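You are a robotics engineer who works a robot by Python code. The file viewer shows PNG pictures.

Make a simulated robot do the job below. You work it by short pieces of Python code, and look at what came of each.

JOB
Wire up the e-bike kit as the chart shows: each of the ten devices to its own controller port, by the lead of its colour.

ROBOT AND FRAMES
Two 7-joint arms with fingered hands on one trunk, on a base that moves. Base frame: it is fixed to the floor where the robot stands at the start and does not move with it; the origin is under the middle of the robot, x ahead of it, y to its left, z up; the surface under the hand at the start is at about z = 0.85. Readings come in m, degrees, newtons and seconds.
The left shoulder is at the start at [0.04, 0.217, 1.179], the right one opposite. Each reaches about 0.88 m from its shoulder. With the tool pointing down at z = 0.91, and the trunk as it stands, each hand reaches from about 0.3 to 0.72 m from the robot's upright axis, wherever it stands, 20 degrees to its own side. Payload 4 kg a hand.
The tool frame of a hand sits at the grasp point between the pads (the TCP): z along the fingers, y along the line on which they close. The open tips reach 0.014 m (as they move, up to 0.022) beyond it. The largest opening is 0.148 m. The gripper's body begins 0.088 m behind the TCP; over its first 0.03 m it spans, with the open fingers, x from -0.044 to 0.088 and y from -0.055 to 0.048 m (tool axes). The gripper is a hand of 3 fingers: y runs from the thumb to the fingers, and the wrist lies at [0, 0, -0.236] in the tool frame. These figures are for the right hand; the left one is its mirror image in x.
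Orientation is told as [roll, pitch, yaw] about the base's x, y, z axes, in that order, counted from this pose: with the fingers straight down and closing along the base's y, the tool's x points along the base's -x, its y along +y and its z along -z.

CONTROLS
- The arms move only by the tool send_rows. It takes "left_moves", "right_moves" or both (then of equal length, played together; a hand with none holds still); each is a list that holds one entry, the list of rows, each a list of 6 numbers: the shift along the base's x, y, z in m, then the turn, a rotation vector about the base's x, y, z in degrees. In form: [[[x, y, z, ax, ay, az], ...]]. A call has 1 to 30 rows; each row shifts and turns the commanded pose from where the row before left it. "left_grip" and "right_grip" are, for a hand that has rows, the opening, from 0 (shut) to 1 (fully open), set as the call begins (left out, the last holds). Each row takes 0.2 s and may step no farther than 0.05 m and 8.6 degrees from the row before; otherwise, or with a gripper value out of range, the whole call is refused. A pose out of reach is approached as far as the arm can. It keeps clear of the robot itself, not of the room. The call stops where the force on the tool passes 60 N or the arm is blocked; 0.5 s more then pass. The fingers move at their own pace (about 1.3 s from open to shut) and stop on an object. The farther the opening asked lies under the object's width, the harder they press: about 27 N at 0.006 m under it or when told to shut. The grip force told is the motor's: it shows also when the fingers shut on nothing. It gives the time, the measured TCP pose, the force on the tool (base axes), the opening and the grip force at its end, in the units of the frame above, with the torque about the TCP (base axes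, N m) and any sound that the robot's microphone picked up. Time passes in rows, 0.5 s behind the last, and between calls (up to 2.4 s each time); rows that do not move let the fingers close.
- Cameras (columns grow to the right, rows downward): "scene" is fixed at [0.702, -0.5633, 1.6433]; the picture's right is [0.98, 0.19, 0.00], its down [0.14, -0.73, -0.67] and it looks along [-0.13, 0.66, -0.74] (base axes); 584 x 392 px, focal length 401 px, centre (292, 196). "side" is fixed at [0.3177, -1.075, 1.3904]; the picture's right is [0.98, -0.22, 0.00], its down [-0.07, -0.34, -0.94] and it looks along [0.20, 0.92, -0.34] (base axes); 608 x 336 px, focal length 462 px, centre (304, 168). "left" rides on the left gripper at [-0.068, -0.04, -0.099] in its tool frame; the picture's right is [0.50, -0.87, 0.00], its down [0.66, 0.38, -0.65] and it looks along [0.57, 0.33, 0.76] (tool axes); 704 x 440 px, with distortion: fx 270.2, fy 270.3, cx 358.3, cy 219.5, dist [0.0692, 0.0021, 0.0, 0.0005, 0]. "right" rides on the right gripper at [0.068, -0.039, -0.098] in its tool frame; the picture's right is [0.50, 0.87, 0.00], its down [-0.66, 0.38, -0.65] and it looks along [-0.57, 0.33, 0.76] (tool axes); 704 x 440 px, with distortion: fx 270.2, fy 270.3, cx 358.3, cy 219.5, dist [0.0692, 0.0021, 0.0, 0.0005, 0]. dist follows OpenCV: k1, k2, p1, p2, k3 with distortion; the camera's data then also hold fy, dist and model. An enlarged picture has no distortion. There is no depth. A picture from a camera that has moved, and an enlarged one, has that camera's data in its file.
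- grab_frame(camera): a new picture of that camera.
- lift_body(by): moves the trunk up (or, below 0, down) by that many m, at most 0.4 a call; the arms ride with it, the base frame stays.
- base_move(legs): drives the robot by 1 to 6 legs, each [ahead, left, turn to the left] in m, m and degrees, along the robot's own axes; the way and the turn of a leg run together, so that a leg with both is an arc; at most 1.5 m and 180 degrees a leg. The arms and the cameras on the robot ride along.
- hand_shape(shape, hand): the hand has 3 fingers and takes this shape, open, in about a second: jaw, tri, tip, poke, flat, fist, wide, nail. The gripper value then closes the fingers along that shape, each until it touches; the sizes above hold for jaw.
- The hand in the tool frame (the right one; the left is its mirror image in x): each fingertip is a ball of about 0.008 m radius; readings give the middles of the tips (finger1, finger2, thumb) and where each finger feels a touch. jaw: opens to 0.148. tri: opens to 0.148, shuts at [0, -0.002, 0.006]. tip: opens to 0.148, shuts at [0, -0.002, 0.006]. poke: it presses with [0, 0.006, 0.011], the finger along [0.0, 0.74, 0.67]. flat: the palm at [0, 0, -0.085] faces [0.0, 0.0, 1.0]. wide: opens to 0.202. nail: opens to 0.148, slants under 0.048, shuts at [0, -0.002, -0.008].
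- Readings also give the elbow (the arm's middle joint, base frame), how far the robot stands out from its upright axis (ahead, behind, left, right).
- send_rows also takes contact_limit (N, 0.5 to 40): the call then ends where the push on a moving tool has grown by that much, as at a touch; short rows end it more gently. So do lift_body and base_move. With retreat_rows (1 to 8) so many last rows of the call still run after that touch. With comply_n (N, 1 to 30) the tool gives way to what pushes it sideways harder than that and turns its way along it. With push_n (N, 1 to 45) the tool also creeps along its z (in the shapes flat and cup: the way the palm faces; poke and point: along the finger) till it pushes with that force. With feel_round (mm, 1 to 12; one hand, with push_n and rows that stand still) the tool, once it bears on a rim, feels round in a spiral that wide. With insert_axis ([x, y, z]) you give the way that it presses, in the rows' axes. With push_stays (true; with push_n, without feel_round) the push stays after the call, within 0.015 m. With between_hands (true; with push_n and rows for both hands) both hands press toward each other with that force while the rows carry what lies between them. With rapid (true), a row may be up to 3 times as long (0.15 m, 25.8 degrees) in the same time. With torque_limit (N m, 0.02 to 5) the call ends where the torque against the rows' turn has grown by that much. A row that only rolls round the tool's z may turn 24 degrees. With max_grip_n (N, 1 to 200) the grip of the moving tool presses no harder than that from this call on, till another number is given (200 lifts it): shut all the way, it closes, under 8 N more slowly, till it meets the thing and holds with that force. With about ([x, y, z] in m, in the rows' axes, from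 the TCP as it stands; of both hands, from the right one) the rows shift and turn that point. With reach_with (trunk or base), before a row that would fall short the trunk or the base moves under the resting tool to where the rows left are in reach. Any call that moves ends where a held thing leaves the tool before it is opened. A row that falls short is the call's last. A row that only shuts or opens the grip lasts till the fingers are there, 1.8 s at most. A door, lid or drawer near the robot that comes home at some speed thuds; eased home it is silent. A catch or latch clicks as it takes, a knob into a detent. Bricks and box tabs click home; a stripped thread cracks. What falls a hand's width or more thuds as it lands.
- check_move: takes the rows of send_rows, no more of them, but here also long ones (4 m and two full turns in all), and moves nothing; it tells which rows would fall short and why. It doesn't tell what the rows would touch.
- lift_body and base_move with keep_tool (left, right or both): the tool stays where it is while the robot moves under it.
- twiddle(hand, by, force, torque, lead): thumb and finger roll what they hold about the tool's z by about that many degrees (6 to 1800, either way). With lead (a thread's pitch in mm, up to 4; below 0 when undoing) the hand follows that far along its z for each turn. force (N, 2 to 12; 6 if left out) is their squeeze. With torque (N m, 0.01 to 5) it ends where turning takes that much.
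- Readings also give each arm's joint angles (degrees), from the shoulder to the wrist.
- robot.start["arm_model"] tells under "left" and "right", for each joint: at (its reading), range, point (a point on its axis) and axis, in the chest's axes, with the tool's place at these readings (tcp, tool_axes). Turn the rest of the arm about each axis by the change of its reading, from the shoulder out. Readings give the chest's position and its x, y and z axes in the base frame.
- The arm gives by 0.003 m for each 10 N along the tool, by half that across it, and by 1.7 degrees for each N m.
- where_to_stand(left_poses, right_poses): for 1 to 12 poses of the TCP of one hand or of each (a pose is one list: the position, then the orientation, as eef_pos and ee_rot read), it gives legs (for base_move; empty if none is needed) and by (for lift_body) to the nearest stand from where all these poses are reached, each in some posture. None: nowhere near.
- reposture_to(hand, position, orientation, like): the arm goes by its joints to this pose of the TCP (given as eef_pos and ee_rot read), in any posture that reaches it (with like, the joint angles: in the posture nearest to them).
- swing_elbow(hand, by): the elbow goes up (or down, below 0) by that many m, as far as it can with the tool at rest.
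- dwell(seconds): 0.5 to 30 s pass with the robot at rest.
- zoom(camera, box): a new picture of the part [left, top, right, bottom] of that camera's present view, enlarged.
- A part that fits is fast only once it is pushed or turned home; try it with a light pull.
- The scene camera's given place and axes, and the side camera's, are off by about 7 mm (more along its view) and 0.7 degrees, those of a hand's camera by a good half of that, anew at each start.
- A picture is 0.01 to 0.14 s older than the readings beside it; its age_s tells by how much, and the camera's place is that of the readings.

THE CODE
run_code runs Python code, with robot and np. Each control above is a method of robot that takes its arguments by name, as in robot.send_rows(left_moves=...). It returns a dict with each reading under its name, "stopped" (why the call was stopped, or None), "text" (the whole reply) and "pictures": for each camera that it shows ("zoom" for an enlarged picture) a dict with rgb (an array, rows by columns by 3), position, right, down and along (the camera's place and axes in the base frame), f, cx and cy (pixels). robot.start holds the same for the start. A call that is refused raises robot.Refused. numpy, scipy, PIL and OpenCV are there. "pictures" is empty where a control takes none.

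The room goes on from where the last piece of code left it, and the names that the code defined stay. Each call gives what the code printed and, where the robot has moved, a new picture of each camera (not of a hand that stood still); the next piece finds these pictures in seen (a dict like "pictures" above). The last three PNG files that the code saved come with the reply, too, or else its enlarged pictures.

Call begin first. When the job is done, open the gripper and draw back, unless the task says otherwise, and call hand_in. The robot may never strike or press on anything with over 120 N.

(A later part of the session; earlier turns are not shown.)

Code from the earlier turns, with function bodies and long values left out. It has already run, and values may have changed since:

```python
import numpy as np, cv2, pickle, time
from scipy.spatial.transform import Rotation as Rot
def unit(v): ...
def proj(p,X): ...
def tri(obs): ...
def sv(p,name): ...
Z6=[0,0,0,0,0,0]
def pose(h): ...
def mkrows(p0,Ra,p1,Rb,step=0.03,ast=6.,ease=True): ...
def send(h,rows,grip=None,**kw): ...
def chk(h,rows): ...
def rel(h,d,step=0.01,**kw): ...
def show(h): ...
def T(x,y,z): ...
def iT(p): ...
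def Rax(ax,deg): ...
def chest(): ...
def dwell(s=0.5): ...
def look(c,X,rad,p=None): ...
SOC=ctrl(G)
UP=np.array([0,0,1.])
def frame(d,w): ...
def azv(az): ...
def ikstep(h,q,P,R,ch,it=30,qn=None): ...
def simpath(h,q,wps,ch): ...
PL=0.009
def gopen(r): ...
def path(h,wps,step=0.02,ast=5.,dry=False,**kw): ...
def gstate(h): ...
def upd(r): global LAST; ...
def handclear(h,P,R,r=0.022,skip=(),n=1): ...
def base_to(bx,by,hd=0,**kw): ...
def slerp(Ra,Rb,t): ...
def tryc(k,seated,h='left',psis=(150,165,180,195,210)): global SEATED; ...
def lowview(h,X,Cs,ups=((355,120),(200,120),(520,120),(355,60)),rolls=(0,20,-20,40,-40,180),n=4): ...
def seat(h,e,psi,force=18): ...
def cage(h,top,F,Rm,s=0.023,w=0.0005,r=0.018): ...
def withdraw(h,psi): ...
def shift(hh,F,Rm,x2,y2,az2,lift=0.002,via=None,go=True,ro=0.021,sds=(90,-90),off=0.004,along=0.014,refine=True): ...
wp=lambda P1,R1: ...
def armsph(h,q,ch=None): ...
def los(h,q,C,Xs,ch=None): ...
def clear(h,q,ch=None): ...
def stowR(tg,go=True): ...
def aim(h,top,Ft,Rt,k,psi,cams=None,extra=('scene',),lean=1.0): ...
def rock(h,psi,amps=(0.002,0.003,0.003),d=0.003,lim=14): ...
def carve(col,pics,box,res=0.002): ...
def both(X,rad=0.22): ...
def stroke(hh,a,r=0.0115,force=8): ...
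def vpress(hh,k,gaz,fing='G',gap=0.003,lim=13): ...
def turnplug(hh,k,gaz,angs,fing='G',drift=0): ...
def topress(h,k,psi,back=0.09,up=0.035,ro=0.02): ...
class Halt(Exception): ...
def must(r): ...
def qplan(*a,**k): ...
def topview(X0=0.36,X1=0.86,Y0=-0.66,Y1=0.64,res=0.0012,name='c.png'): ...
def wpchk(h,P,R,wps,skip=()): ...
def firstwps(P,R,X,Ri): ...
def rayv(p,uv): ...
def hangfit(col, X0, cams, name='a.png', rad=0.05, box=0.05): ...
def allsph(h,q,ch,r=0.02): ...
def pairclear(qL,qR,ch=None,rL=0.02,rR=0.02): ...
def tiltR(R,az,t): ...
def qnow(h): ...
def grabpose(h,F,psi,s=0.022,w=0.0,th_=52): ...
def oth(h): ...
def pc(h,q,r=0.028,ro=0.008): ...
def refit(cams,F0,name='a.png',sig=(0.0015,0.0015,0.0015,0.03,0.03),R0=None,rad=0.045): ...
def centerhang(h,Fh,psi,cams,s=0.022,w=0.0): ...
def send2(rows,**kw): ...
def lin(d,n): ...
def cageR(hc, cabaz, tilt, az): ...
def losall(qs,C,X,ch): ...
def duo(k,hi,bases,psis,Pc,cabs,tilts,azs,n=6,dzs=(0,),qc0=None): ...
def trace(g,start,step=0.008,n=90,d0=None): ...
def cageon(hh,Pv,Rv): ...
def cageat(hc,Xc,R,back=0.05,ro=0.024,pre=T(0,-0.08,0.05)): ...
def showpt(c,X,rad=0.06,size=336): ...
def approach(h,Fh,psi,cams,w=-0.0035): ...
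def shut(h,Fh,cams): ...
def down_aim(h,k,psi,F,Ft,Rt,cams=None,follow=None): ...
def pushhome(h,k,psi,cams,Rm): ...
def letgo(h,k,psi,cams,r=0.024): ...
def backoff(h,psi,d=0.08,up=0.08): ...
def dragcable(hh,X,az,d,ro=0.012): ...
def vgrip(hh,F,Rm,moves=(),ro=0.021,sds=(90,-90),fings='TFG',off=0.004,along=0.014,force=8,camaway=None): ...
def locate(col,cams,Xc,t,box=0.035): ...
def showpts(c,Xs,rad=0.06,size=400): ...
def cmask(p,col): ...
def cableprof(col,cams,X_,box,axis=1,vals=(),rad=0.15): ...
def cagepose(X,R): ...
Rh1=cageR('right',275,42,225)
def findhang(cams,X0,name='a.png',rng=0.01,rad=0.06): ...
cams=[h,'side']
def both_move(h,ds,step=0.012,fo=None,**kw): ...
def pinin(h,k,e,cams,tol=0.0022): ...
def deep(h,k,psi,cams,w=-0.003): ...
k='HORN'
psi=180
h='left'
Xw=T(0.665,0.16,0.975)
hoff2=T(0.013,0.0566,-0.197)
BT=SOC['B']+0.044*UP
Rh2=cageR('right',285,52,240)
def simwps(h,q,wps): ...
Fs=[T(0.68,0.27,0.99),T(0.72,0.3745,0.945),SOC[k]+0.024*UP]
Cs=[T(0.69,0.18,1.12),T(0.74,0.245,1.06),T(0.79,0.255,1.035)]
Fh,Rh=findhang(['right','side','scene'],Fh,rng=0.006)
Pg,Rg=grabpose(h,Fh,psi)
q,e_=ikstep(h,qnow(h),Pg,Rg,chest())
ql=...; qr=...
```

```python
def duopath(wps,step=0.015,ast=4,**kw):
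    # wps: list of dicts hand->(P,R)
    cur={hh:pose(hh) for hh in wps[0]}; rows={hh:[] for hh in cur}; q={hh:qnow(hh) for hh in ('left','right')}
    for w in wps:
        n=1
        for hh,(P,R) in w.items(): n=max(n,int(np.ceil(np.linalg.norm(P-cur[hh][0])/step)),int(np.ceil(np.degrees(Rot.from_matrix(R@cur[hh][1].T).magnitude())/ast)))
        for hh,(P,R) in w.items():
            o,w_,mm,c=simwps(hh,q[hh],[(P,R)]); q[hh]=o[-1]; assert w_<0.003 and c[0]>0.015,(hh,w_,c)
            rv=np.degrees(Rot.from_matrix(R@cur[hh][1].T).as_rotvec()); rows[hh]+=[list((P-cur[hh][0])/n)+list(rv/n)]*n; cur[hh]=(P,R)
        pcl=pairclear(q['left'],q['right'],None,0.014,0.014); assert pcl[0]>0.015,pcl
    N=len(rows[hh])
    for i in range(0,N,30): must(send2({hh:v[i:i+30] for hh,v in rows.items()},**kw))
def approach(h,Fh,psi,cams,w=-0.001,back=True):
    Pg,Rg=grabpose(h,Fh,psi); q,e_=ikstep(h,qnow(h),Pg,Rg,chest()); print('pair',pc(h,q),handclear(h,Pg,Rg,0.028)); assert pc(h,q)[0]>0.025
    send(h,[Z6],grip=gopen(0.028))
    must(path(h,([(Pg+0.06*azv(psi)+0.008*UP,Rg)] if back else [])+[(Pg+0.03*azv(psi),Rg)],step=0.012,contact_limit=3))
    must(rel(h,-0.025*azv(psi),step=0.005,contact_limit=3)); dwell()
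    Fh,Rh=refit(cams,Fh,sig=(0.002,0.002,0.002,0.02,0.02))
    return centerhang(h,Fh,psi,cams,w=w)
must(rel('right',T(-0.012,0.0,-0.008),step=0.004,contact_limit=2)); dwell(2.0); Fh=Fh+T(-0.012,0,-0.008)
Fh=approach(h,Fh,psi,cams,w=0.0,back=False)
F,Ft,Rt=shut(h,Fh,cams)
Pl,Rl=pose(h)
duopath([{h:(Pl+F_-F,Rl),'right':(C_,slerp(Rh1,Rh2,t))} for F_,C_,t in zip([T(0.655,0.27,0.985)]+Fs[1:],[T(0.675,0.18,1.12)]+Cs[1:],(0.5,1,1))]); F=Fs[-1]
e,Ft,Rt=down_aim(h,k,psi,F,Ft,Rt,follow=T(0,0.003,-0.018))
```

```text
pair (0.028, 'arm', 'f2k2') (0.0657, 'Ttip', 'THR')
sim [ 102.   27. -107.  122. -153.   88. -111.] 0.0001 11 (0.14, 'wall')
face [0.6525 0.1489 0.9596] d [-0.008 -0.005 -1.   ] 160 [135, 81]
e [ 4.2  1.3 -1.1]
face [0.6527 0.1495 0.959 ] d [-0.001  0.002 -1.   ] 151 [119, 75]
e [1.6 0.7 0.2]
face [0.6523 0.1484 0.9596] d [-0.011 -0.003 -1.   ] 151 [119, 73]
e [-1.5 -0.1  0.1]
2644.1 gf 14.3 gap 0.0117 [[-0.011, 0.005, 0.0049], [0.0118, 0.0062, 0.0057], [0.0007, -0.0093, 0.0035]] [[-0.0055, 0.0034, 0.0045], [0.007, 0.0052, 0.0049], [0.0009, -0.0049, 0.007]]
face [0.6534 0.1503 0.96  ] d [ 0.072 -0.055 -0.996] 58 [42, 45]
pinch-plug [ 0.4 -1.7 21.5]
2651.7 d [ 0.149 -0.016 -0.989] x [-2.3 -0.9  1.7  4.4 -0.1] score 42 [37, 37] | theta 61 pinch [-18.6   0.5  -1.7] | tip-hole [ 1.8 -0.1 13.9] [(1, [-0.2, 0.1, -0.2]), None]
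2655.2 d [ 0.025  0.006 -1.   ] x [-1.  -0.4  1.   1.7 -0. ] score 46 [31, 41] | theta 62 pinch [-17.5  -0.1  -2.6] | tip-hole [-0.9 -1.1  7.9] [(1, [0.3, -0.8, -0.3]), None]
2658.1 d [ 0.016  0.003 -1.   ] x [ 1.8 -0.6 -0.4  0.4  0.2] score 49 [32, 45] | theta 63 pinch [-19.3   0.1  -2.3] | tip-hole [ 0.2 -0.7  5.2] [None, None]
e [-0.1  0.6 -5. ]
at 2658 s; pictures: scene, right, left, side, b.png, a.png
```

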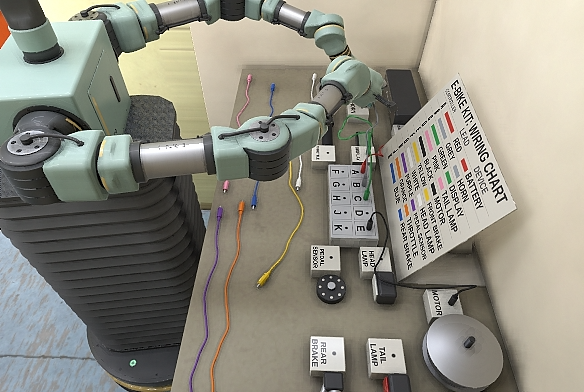

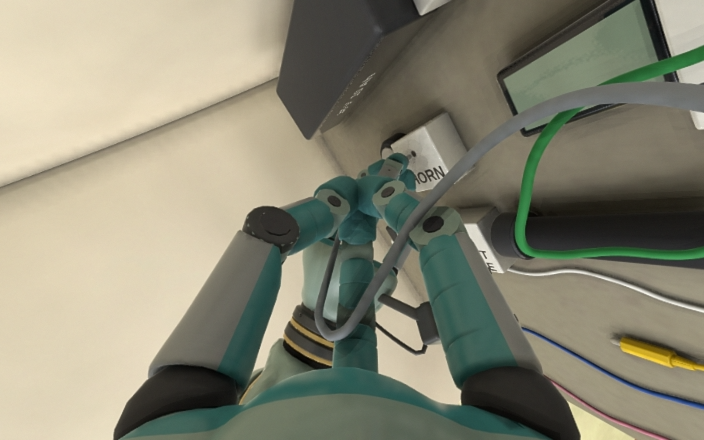

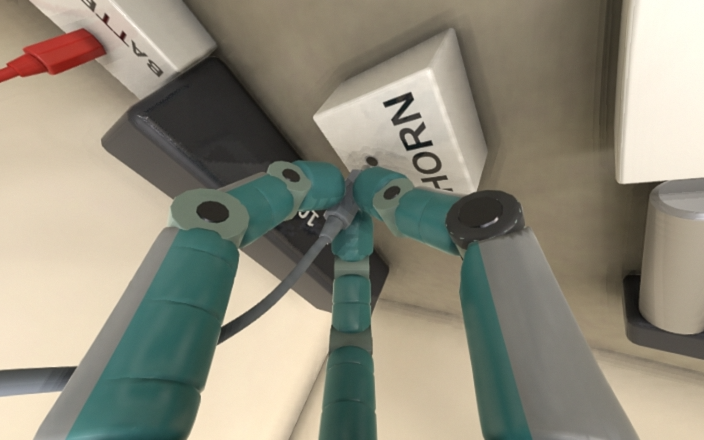

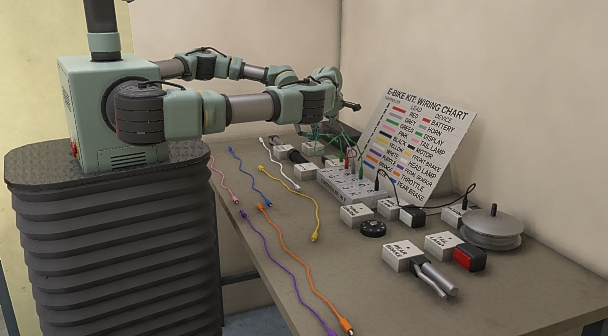

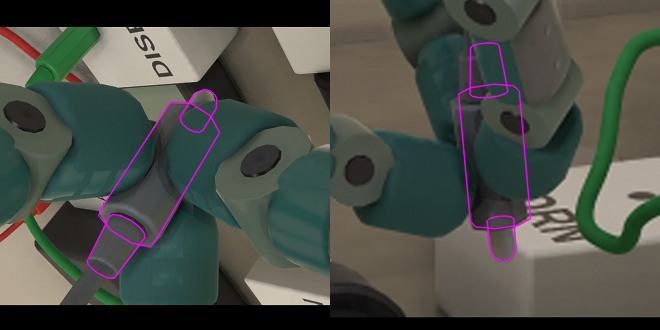

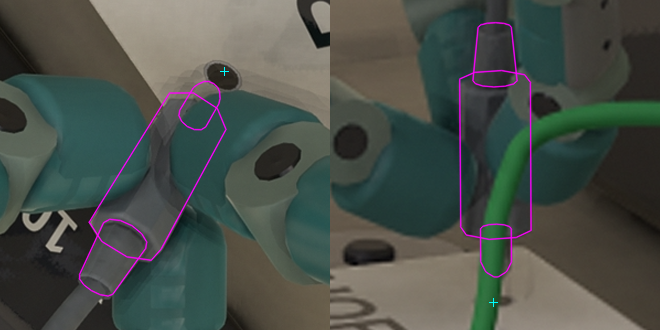

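```python
F,Rm=pinin(h,k,e,cams,tol=0.003); F,Rm=deep(h,k,psi,cams); res,F,Rm=pushhome(h,k,psi,cams,Rm)
```

```text
pin in F [-0.2 -0.1  3.7] True
reg [None, None]
HORN face-hole mm [0.1 0.7 6.5] d [-0.041 -0.026 -0.999] 55 [35, 44]
move [ 3.7 -0.1  3.7]
[-0.3  0.1  0.6] None [[-0.0161, 0.0083, 0.0051], [0.0155, 0.0095, 0.0058], [-0.0003, -0.0165, 0.0054]]
reg [None, None]
HORN face-hole mm [0.2 0.  6.2] d [-0.051  0.116 -0.992] 86 [64, 55]
move [0.1 0.1 1.5]
2671.3 gf 16.1 gap 0.0102 [[-0.0124, 0.0071, 0.0065], [0.0087, 0.0038, 0.005], [0.0004, -0.0117, 0.0054]] [[-0.008, 0.0041, 0.0041], [0.0041, 0.0028, 0.0051], [-0.0011, -0.0068, 0.0074]]
[-1.0831 -0.0576 -0.02  ]
reg [None, None]
HORN face-hole mm [-0.2 -0.3  7.2] d [ 0.011  0.081 -0.997] 54 [42, 42]
2674.7 [0.7804 0.3771 0.9161] F [-1.7  0.3  6.7] gf 15.9 [[-0.0063, 0.0064, 0.0037], [0.0039, 0.0031, 0.0048], [0.0005, -0.006, 0.0073]]
2675.4 [0.7806 0.3769 0.9156] F [-2.   0.2 11. ] gf 15.5 [[-0.0065, 0.0057, 0.0044], [0.0042, 0.0028, 0.0049], [0.0001, -0.0055, 0.0074]]
2676.0 [0.7789 0.3765 0.915 ] F [-3.4  0.2 16.5] gf 16.0 [[-0.007, 0.0055, 0.0046], [0.0042, 0.0034, 0.0053], [0.0003, -0.0062, 0.0072]]
limit
reg [None, None]
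HORN face-hole mm [-0.3  0.2  7.6] d [ 0.013 -0.069 -0.998] 29 [26, 48]
at 2676 s; pictures: scene, left, side, c.png, b.png, a.png
```

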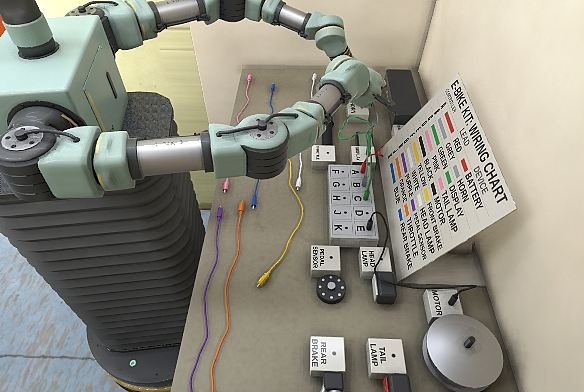

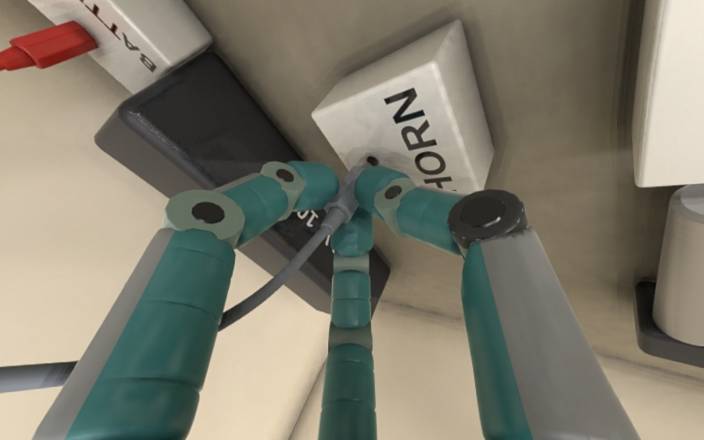

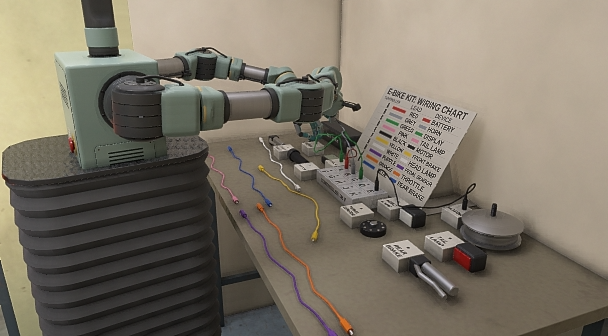

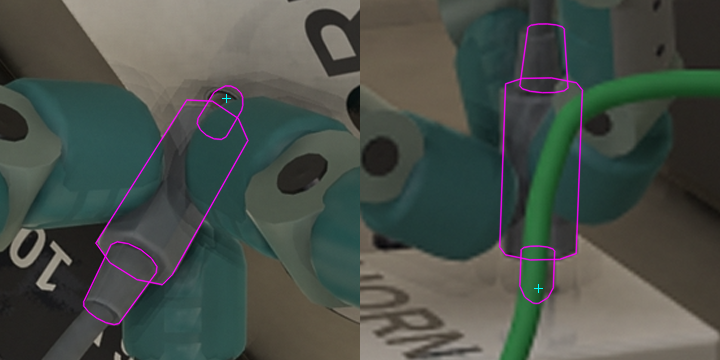

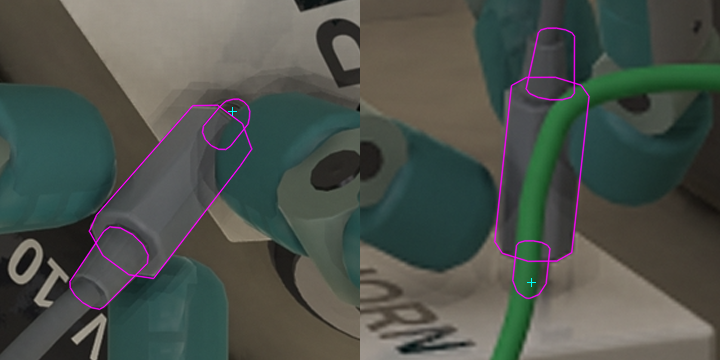

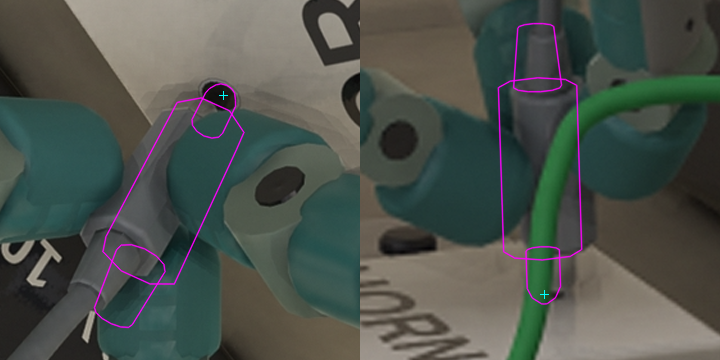

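```python
must(rel(h,[0,0,0.013],step=0.004)); send(h,[Z6]); gstate(h)
must(rel('right',T(-0.005,0.0,0.0),step=0.005))
F,Rm=refit([h,'side','right'],SOC[k]+T(0.004,0,0.016),sig=(0.003,0.003,0.003,0.1,0.1),name='b.png')
sv(np.hstack([showpt(h,SOC[k]+0.008*UP,0.025),showpt('side',SOC[k]+0.008*UP,0.035),showpt('right',SOC[k]+0.008*UP,0.03)]),'a.png')
```

```text
2680.0 gf 11.2 gap 0.0095 [[-0.0123, 0.0078, 0.0058], [0.0087, 0.0042, 0.0054], [-0.0002, -0.0123, 0.0053]] [[-0.0072, 0.0049, 0.0052], [0.0035, 0.0029, 0.0052], [0.0003, -0.0067, 0.0069]]
face [0.7883 0.3743 0.9018] d [-0.063 -0.091 -0.994] 41 [39, 42, 17]
at 2683 s; pictures: scene, right, side, b.png, a.png
```

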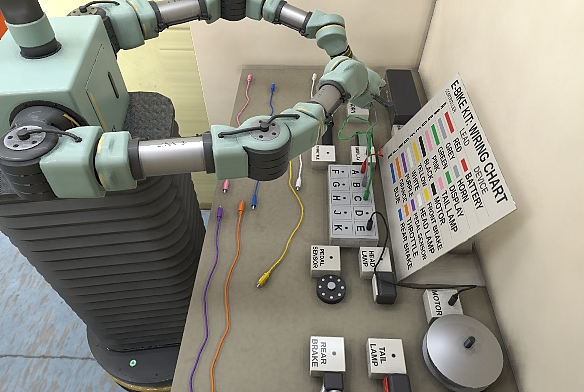

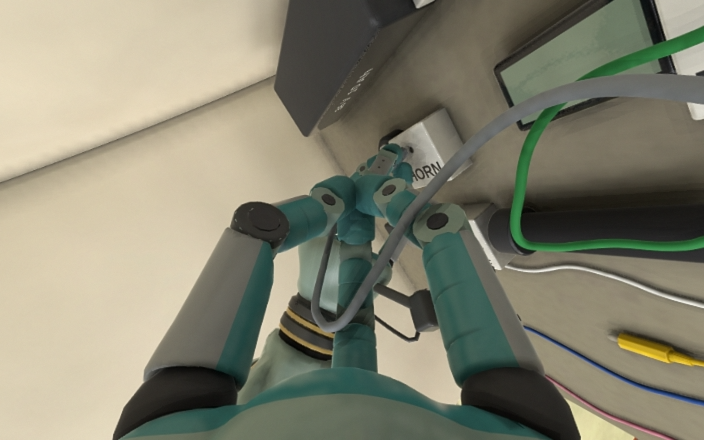

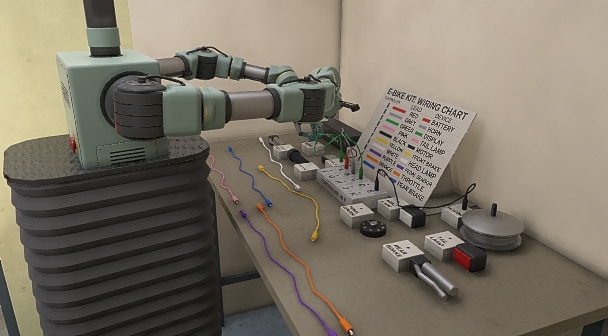

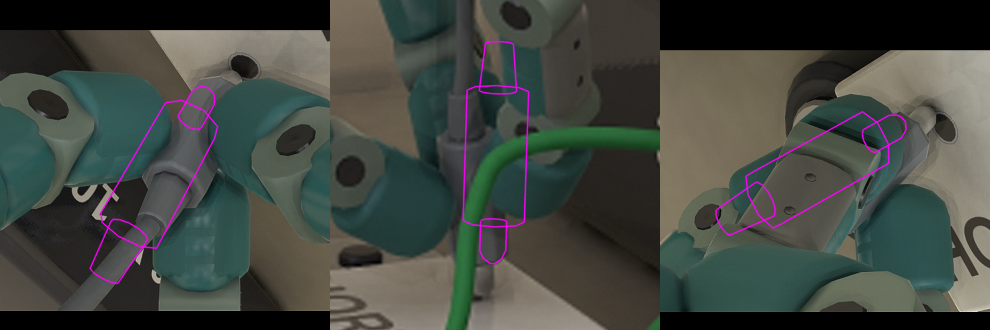

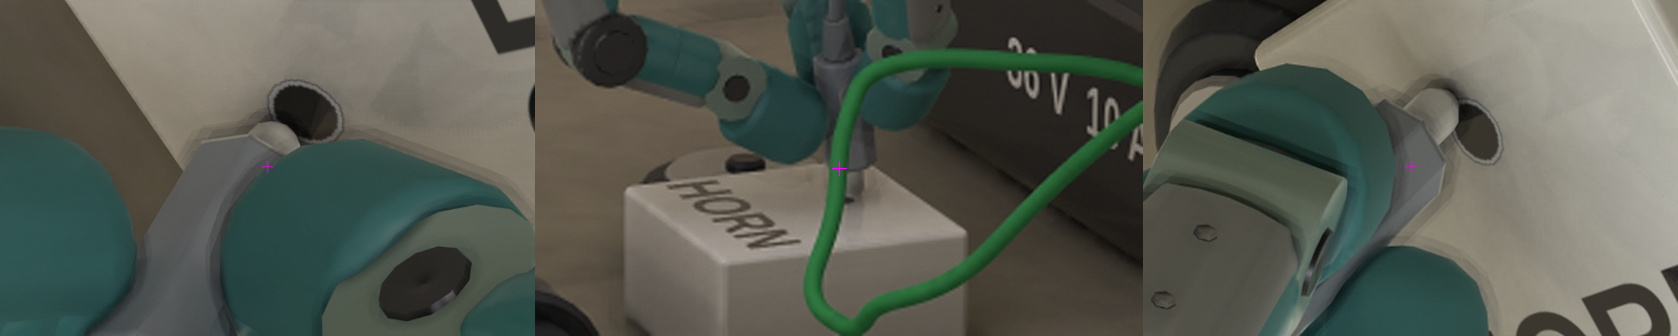

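```python
must(rel(h,[0,0,0.005],step=0.003)); send(h,[Z6])
F,Rm=refit([h,'side','right'],SOC[k]+T(0.003,0.001,0.015),R0=frame(unit(-UP+0.1*azv(0)),azv(180)),sig=(0.002,0.002,0.002,0.06,0.06),name='b.png')
print((iT(F+PL*Rm[:,0]-SOC[k])*1000).round(1))
```

```text
face [0.785  0.3738 0.8992] d [ 0.095 -0.033 -0.995] 55 [17, 50, 46]
[ 3.4 -1.   5. ]
at 2687 s; pictures: scene, left, side, b.png
```

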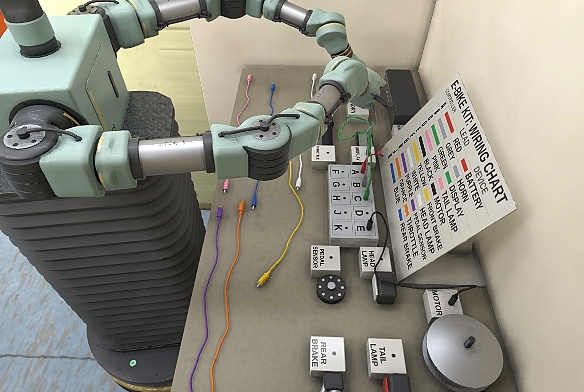

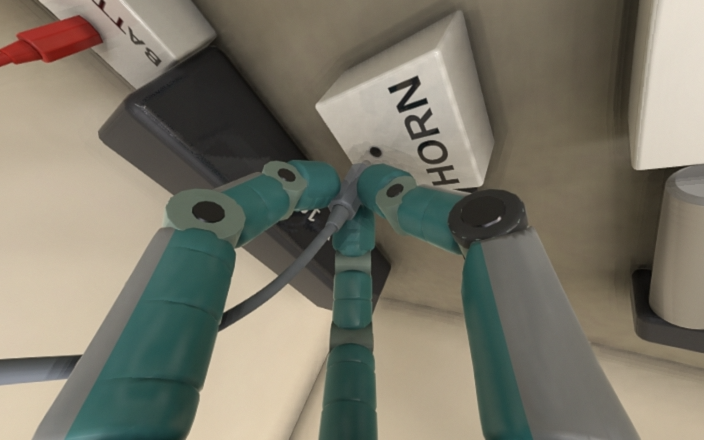

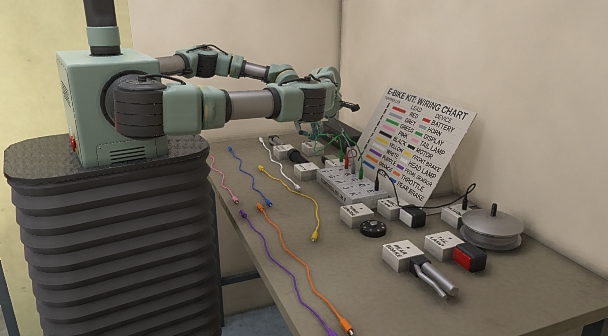

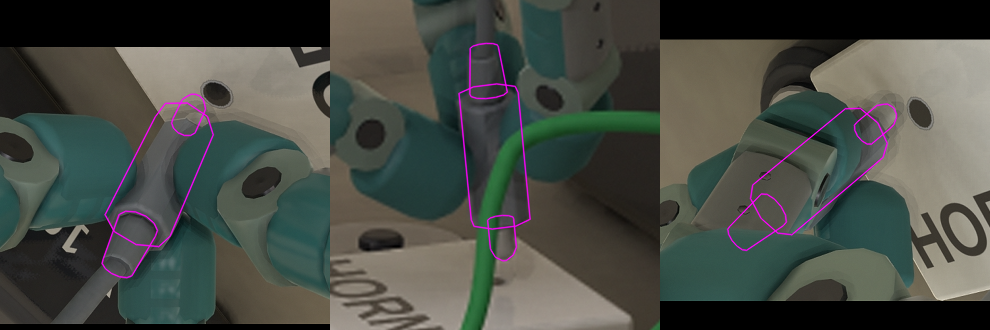

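```python
def tiles(cams,X,rad=0.033,size=520):
    out=[];ps=[]
    for c in cams:
        z=look(c,X,rad*1.7); H_,W_=z['rgb'].shape[:2]; uv=proj(z,X[None])[0]; s_=size/(2*rad*z['f']/np.linalg.norm(X-z['position']))
        M=np.array([[s_,0,size/2-s_*uv[0]],[0,s_,size/2-s_*uv[1]]]); im=cv2.warpAffine(np.ascontiguousarray(z['rgb']),M,(size,size),flags=cv2.INTER_CUBIC)
        lab=cv2.cvtColor(im,cv2.COLOR_RGB2LAB); lab[...,0]=cv2.createCLAHE(2.5,(3,3)).apply(lab[...,0]); im=cv2.cvtColor(lab,cv2.COLOR_LAB2RGB)
        out.append(im); ps.append((z,M))
    global TIL; TIL=(ps,size); sv(np.hstack(out),'a.png')
def click(*uvs):
    ps,size=TIL; obs=[]
    for u,v in uvs:
        i=int(u//size); z,M=ps[i]; obs.append((z,((u-i*size-M[0,2])/M[0,0],(v-M[1,2])/M[1,1])))
    X,res=tri(obs); return X,np.round(np.array(res)*1000,1)
tiles([h,'side','right'],SOC[k]+0.026*UP)
```

```text
at 2689 s; pictures: a.png
```

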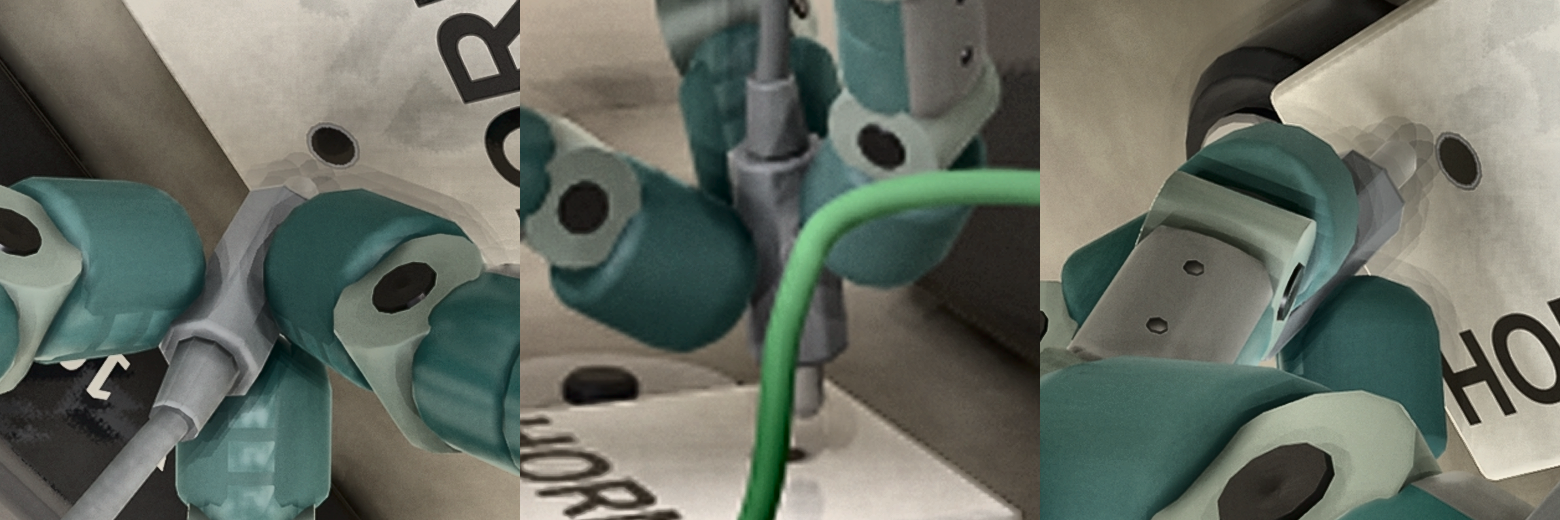

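```python
Hh,r1=click((333,146),(779,454),(1459,161)); Tp,r2=click((297,197),(802,396),(1400,156)); Tl,r3=click((174,421),(769,79))
print(iT(Hh-SOC[k])*1000,r1,iT(Tp-Hh)*1000,r2,iT(Tl-Hh)*1000,r3,np.linalg.norm(Tl-Tp),iT(unit(Tp-Tl)))
```

```text
[0.0567 0.2271 0.2719] [1.8 0.1 1.8] [4.4262 2.3482 6.4218] [2.3 0.2 2.3] [-0.9378  0.6682 50.2375] [1. 1.] 0.04417482033742579 [ 0.1214  0.038  -0.9919]
at 2689 s; pictures: none, as the robot has not moved
```

```python
def correct(h,Tp,Hh,d,dz=0.0055,frac=1.0):
    rv=np.cross(d,-UP)*frac; P,R=pose(h); dR=Rot.from_rotvec(rv).as_matrix(); tgt=Hh+dz*UP
    must(send(h,mkrows(P,R,tgt+dR@(P-Tp),dR@R,0.004,2.5,ease=False)+[Z6]*2))
correct(h,Tp,Hh,unit(Tp-Tl)); gstate(h)
tiles([h,'side','right'],SOC[k]+0.026*UP)
```

```text
2692.4 gf 11.0 gap 0.0092 [[-0.0123, 0.0078, 0.0058], [0.0087, 0.0042, 0.0054], [-0.0002, -0.0125, 0.0056]] [[-0.0066, 0.0058, 0.0044], [0.0039, 0.0021, 0.0054], [-0.0008, -0.0072, 0.0066]]
at 2693 s; pictures: scene, side, a.png
```

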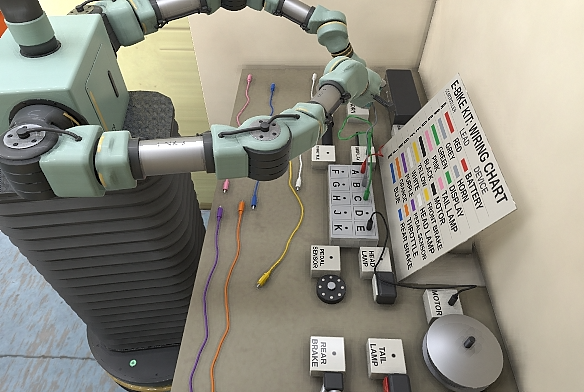

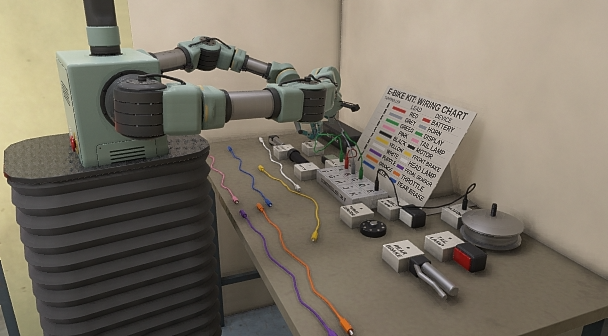

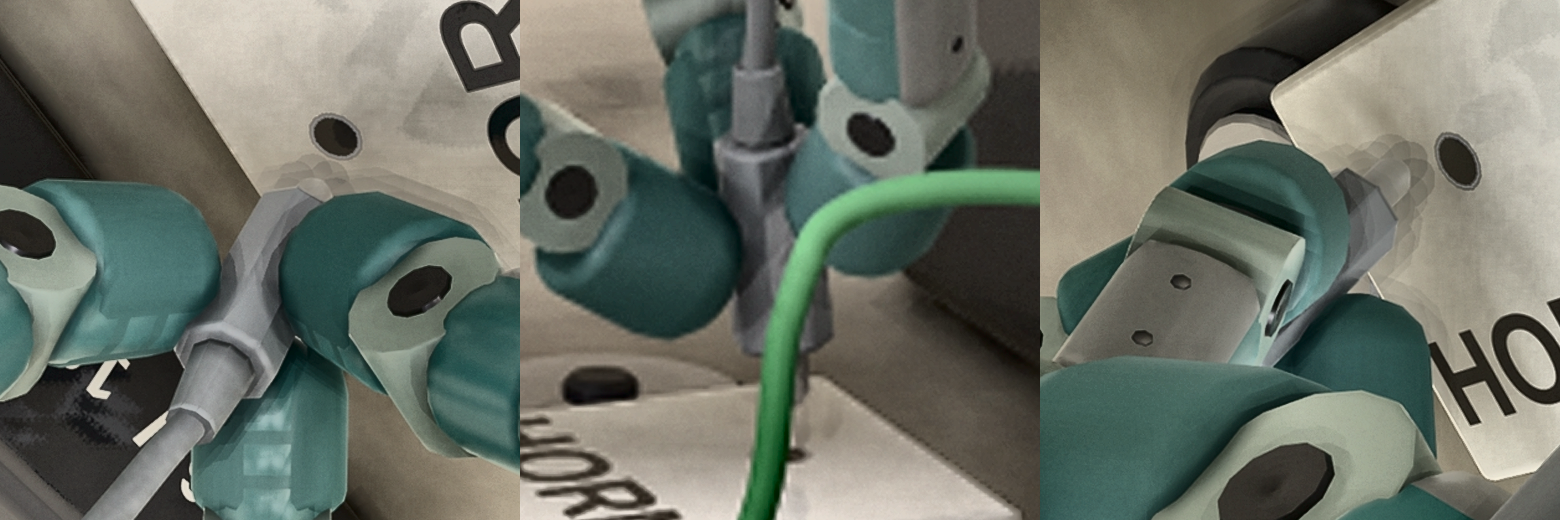

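```python
show(h); print(LAST['text'][:300]); print(pc(h,qnow(h),0.012)); P,R=pose(h); print('tilt',np.degrees(np.arccos(-R[2,2])))
Hh,r1=click((335,137),(779,454),(1459,161)); Tp,r2=click((305,199),(788,384),(1392,174)); Tl,r3=click((189,425),(756,68))
print(iT(Tp-Hh)*1000,r2,iT(Tl-Hh)*1000,r3,iT(unit(Tp-Tl)))
rv=np.cross(unit(Tp-Tl),-UP); dR=Rot.from_rotvec(rv).as_matrix(); print(np.degrees(rv)); print(chk(h,mkrows(P,R,Hh+0.0055*UP+dR@(P-Tp),dR@R,0.004,2.5,ease=False))['text'][:500])
```

```text
left p [0.7079, 0.4994, 0.9229] rpy [27.0, 0.3, -80.5] F [-0.2, -0.3, 0.2] gap 0.0092 gf 11.0 q [97.7, 29.2, -120.9, 60.6, -95.1, 52.1, -170.4] elb [0.3305, 0.4846, 1.2233]
time_s: 2692.4
left_eef_pos: [0.7079, 0.4994, 0.9229]
left_ee_rot: [27.0, 0.3, -80.5]
left_force: [-0.2, -0.3, 0.2]
left_mean force: [0.0, -0.17, -0.14]
left_torque: [0.01, 0.02, 0.03]
left_finger_gap: 0.0092
left_gripper_force: 11.0
left_shape: jaw
left_fingertips: [[-0.0123, 0.0078, 0.0058], [0.00
(0.041, 'cam', 'f2k2')
tilt 27.001541386473505
[3.0252 3.3128 7.98  ] [1.4 0.4 1.7] [-2.4531  1.7656 51.2734] [0.4 0.4] [ 0.1255  0.0354 -0.9915]
[-3.1533  6.7712  0.    ]
every row is in reach
left fingertips at the last pose, as now bent (base frame): [[0.721, 0.486, 0.918], [0.713, 0.506, 0.917], [0.7, 0.495, 0.911]]
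at 2695 s; pictures: scene, side
```

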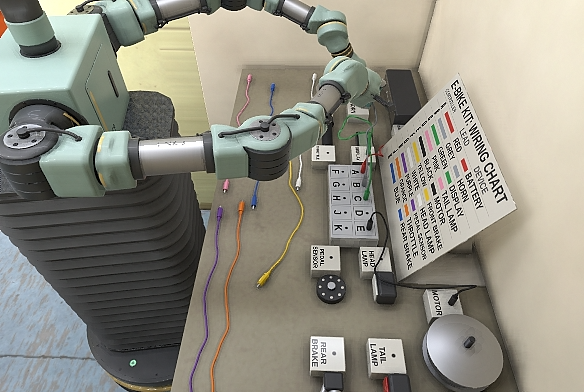

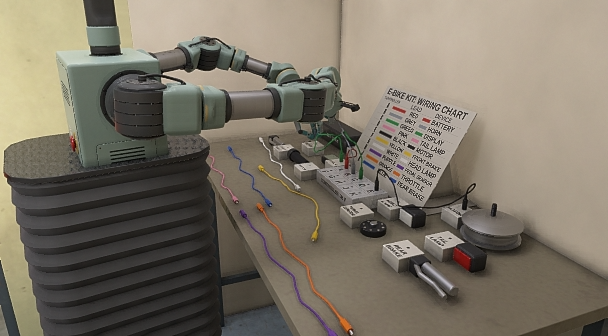

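```python
print(LAST['text'][-700:]); r=dwell(0.5); show(h); show('right'); P,R=pose(h); print('tilt',np.degrees(np.arccos(-R[2,2])))
```

```text
9, 127.4]
right_force: [-0.3, -1.0, 0.4]
right_mean force: [0.07, -0.23, 0.11]
right_torque: [-0.02, -0.01, 0.0]
right_finger_gap: 0.0
right_gripper_force: 4.9
right_shape: jaw
right_fingertips: [[0.0061, 0.0024, 0.006], [-0.0056, 0.0044, 0.0075], [0.0001, -0.0058, 0.0072]]
right_joint angles: [85.6, 2.1, -86.1, 55.4, -110.5, 44.6, 37.2]
right_elbow: [0.5442, -0.0465, 1.1633]
left joints allow a turn about the tool's z of: [0.0, -350.0]
trunk travel left (down, up): [-0.36, 0.146]
robot x, y, heading: [0.0933, 0.0151, 18.4]
stands out: [0.758, 0.276, 0.452, 0.276]
chest position: [0.1029, 0.0172, 1.1923]
chest axes: [[0.9491, 0.315, -0.0058], [-0.315, 0.9491, -0.0012], [0.0051, 0.0029, 1.0]]
left p [0.7079, 0.4993, 0.9227] rpy [27.0, 0.3, -80.6] F [0.0, -0.4, -0.4] gap 0.0092 gf 11.2 q [97.7, 29.2, -120.9, 60.6, -95.1, 52.2, -170.5] elb [0.3305, 0.4846, 1.2233]
right p [0.7336, 0.3827, 1.016] rpy [-42.0, -33.9, 127.4] F [0.0, 1.0, 0.1] gap 0.0 gf 5.0 q [85.6, 2.1, -86.1, 55.4, -110.5, 44.6, 37.2] elb [0.5442, -0.0465, 1.1633]
tilt 27.001541386473505
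at 2697 s; pictures: scene, side
```

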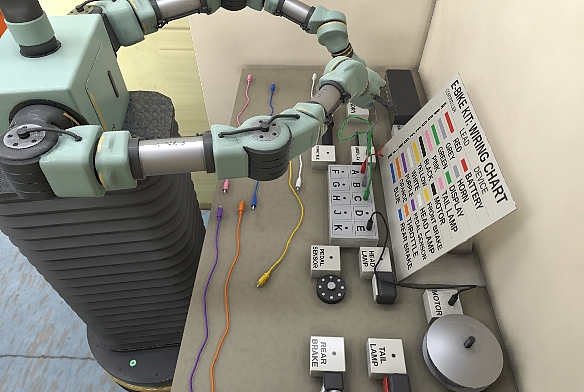

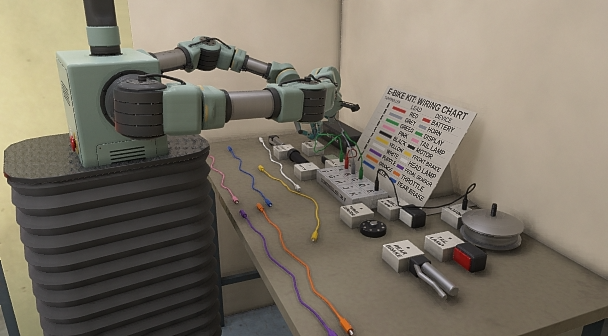

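```python
r=upd(robot.swing_elbow(hand='left',by=0.04)); show(h); print(clear(h,qnow(h)),pc(h,qnow(h),0.012))
Pn=pose(h)[0]; Tp2=Tp+(Pn-P); 
correct(h,Tp2,Hh,unit(Tp-Tl)); show(h); gstate(h); print([l for l in LAST['text'].split('\n') if 'reach' in l or 'short' in l])
tiles([h,'side','right'],SOC[k]+0.026*UP)
```

```text
left p [0.7079, 0.4992, 0.9232] rpy [26.9, 0.1, -80.6] F [-0.1, 0.6, -0.2] gap 0.0092 gf 11.5 q [99.7, 28.5, -124.5, 60.6, -90.9, 50.7, -170.9] elb [0.3294, 0.4812, 1.2261]
(0.128, 'wall') (0.042, 'cam', 'f2k2')
left p [0.707, 0.5005, 0.9244] rpy [26.8, 0.1, -80.0] F [-0.2, 0.1, -0.5] gap 0.0092 gf 10.9 q [100.3, 28.0, -126.6, 60.4, -88.8, 49.4, -170.5] elb [0.3355, 0.4792, 1.2292]
2701.5 gf 10.9 gap 0.0092 [[-0.0123, 0.0078, 0.0058], [0.0087, 0.0042, 0.0054], [-0.0002, -0.0125, 0.0056]] [[-0.0068, 0.0051, 0.005], [0.0037, 0.0019, 0.0052], [0.0003, -0.0072, 0.007]]
[]
at 2702 s; pictures: scene, side, a.png
```

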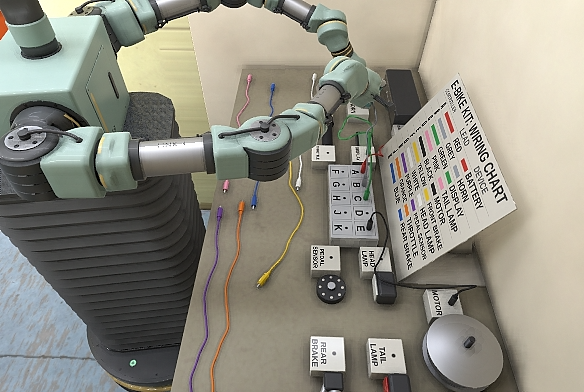

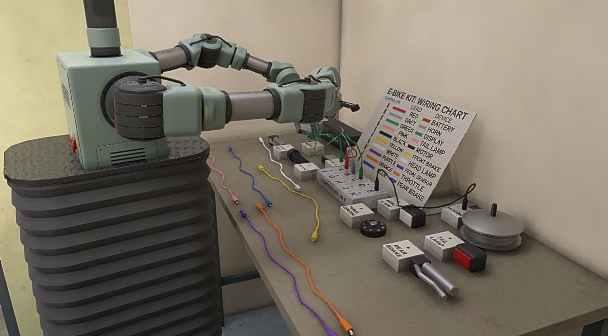

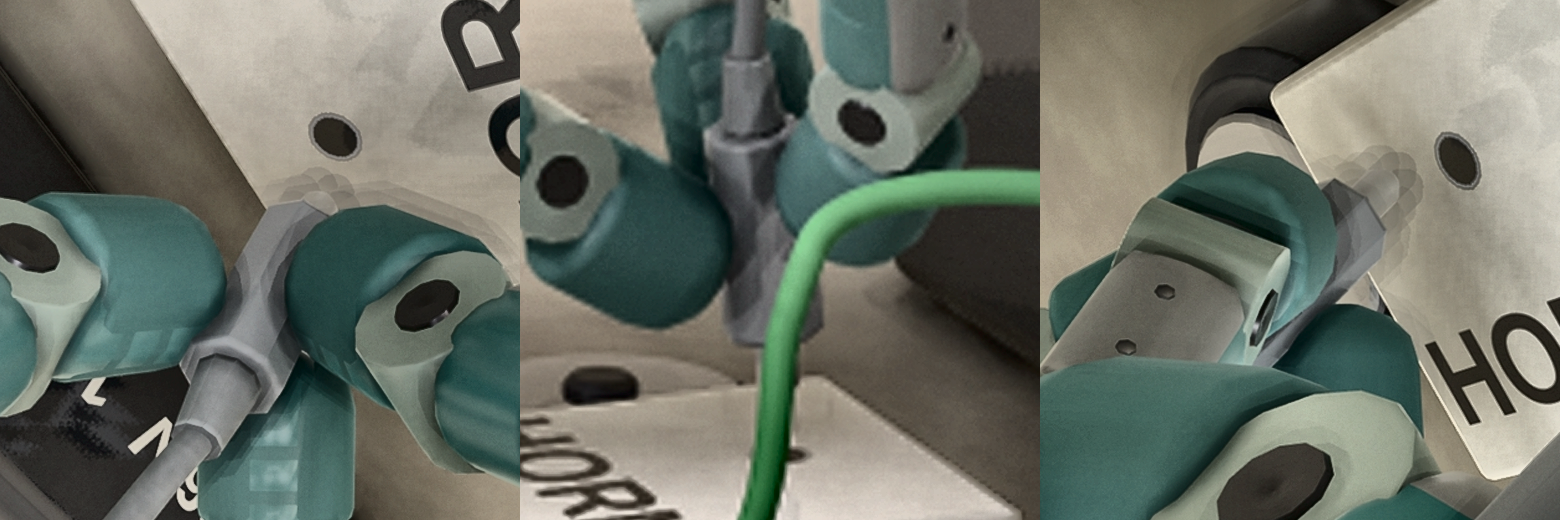

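```python
send(h,lin(0.008*UP,2)); show(h)
must(rel('right',T(0.012,-0.035,0.0),step=0.006,contact_limit=2)); send(h,[Z6]*3); show(h); print(pc(h,qnow(h),0.012))
tiles([h,'side','right'],SOC[k]+0.03*UP)
```

```text
left p [0.7071, 0.4998, 0.9334] rpy [26.8, 0.1, -80.1] F [-0.3, -0.9, -0.2] gap 0.0092 gf 10.8 q [101.2, 28.3, -126.6, 60.8, -88.8, 50.2, -170.8] elb [0.3303, 0.4811, 1.236]
left p [0.7069, 0.5003, 0.9334] rpy [26.8, 0.1, -80.0] F [0.3, -0.2, -0.4] gap 0.0092 gf 11.0 q [101.2, 28.3, -126.5, 60.8, -88.7, 50.3, -171.0] elb [0.3303, 0.4811, 1.236]
(0.068, 'cam', 'f2k2')
at 2708 s; pictures: scene, right, left, side, a.png
```

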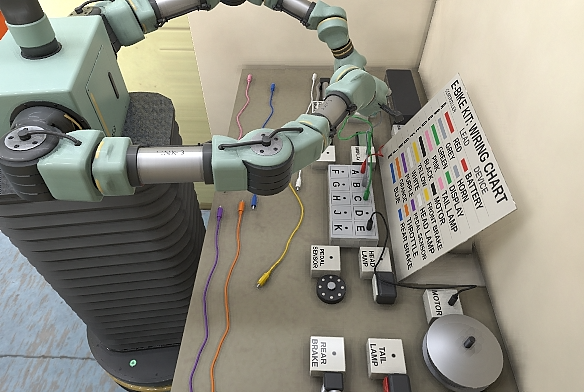

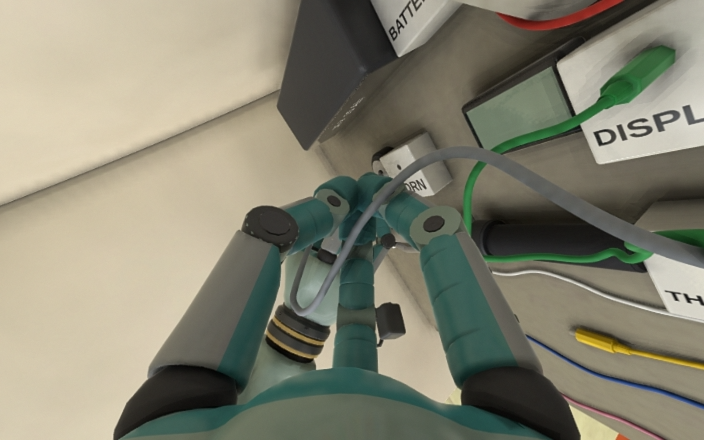

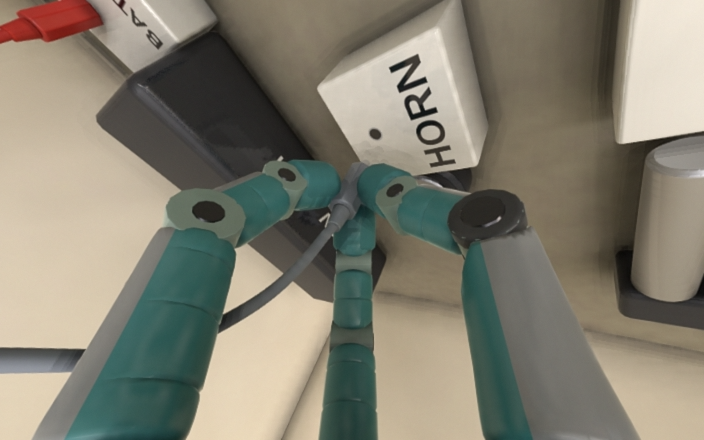

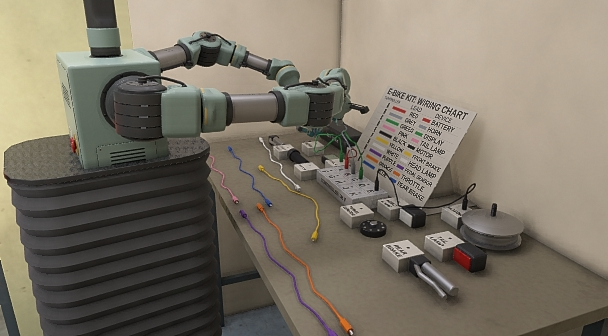

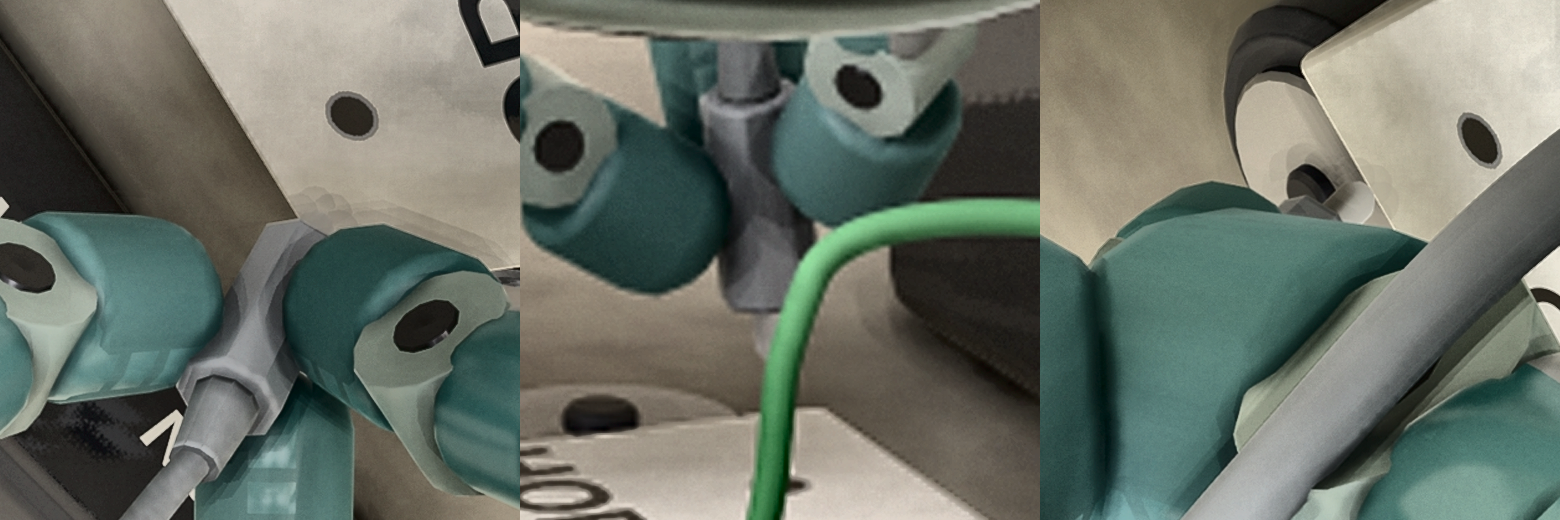

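```python
P1,R1=pose(h); Tp3=Tp+(P1-P)+T(0.0,0.0005,0); d=unit(Tp-Tl)
dR=Rax(UP,16)@Rot.from_rotvec(np.cross(d,-UP)).as_matrix(); tgt=Hh+0.012*UP
Pt=tgt+dR@(P1-Tp3); q,e_=ikstep(h,qnow(h),Pt,dR@R1,chest()); print(q.round(0),e_,pc(h,q,0.012))
dR0=Rax(UP,16); must(path(h,[(Tp3+dR0@(P1-Tp3),dR0@R1),(Pt,dR@R1)],step=0.003,ast=2.5)); send(h,[Z6]*2); show(h); psi=196
must(rel('right',T(0.004,0.02,0.012),step=0.006,contact_limit=2)); dwell()
tiles([h,'side','right'],SOC[k]+0.028*UP)
```

```text
[  98.   21. -126.   48.  -87.   63. -165.] 0.00010871829714105422 (0.032, 'cam', 'f2l2')
sim [  98.   22. -123.   48.  -90.   65. -165.] 0.0001 7 (0.151, 'wall')
left p [0.7088, 0.4971, 0.9248] rpy [19.3, -1.9, -63.7] F [-0.2, -0.2, -0.5] gap 0.0092 gf 11.9 q [98.0, 21.9, -123.6, 48.5, -90.0, 64.5, -164.8] elb [0.3602, 0.45, 1.2221]
at 2716 s; pictures: scene, right, left, side, a.png
```

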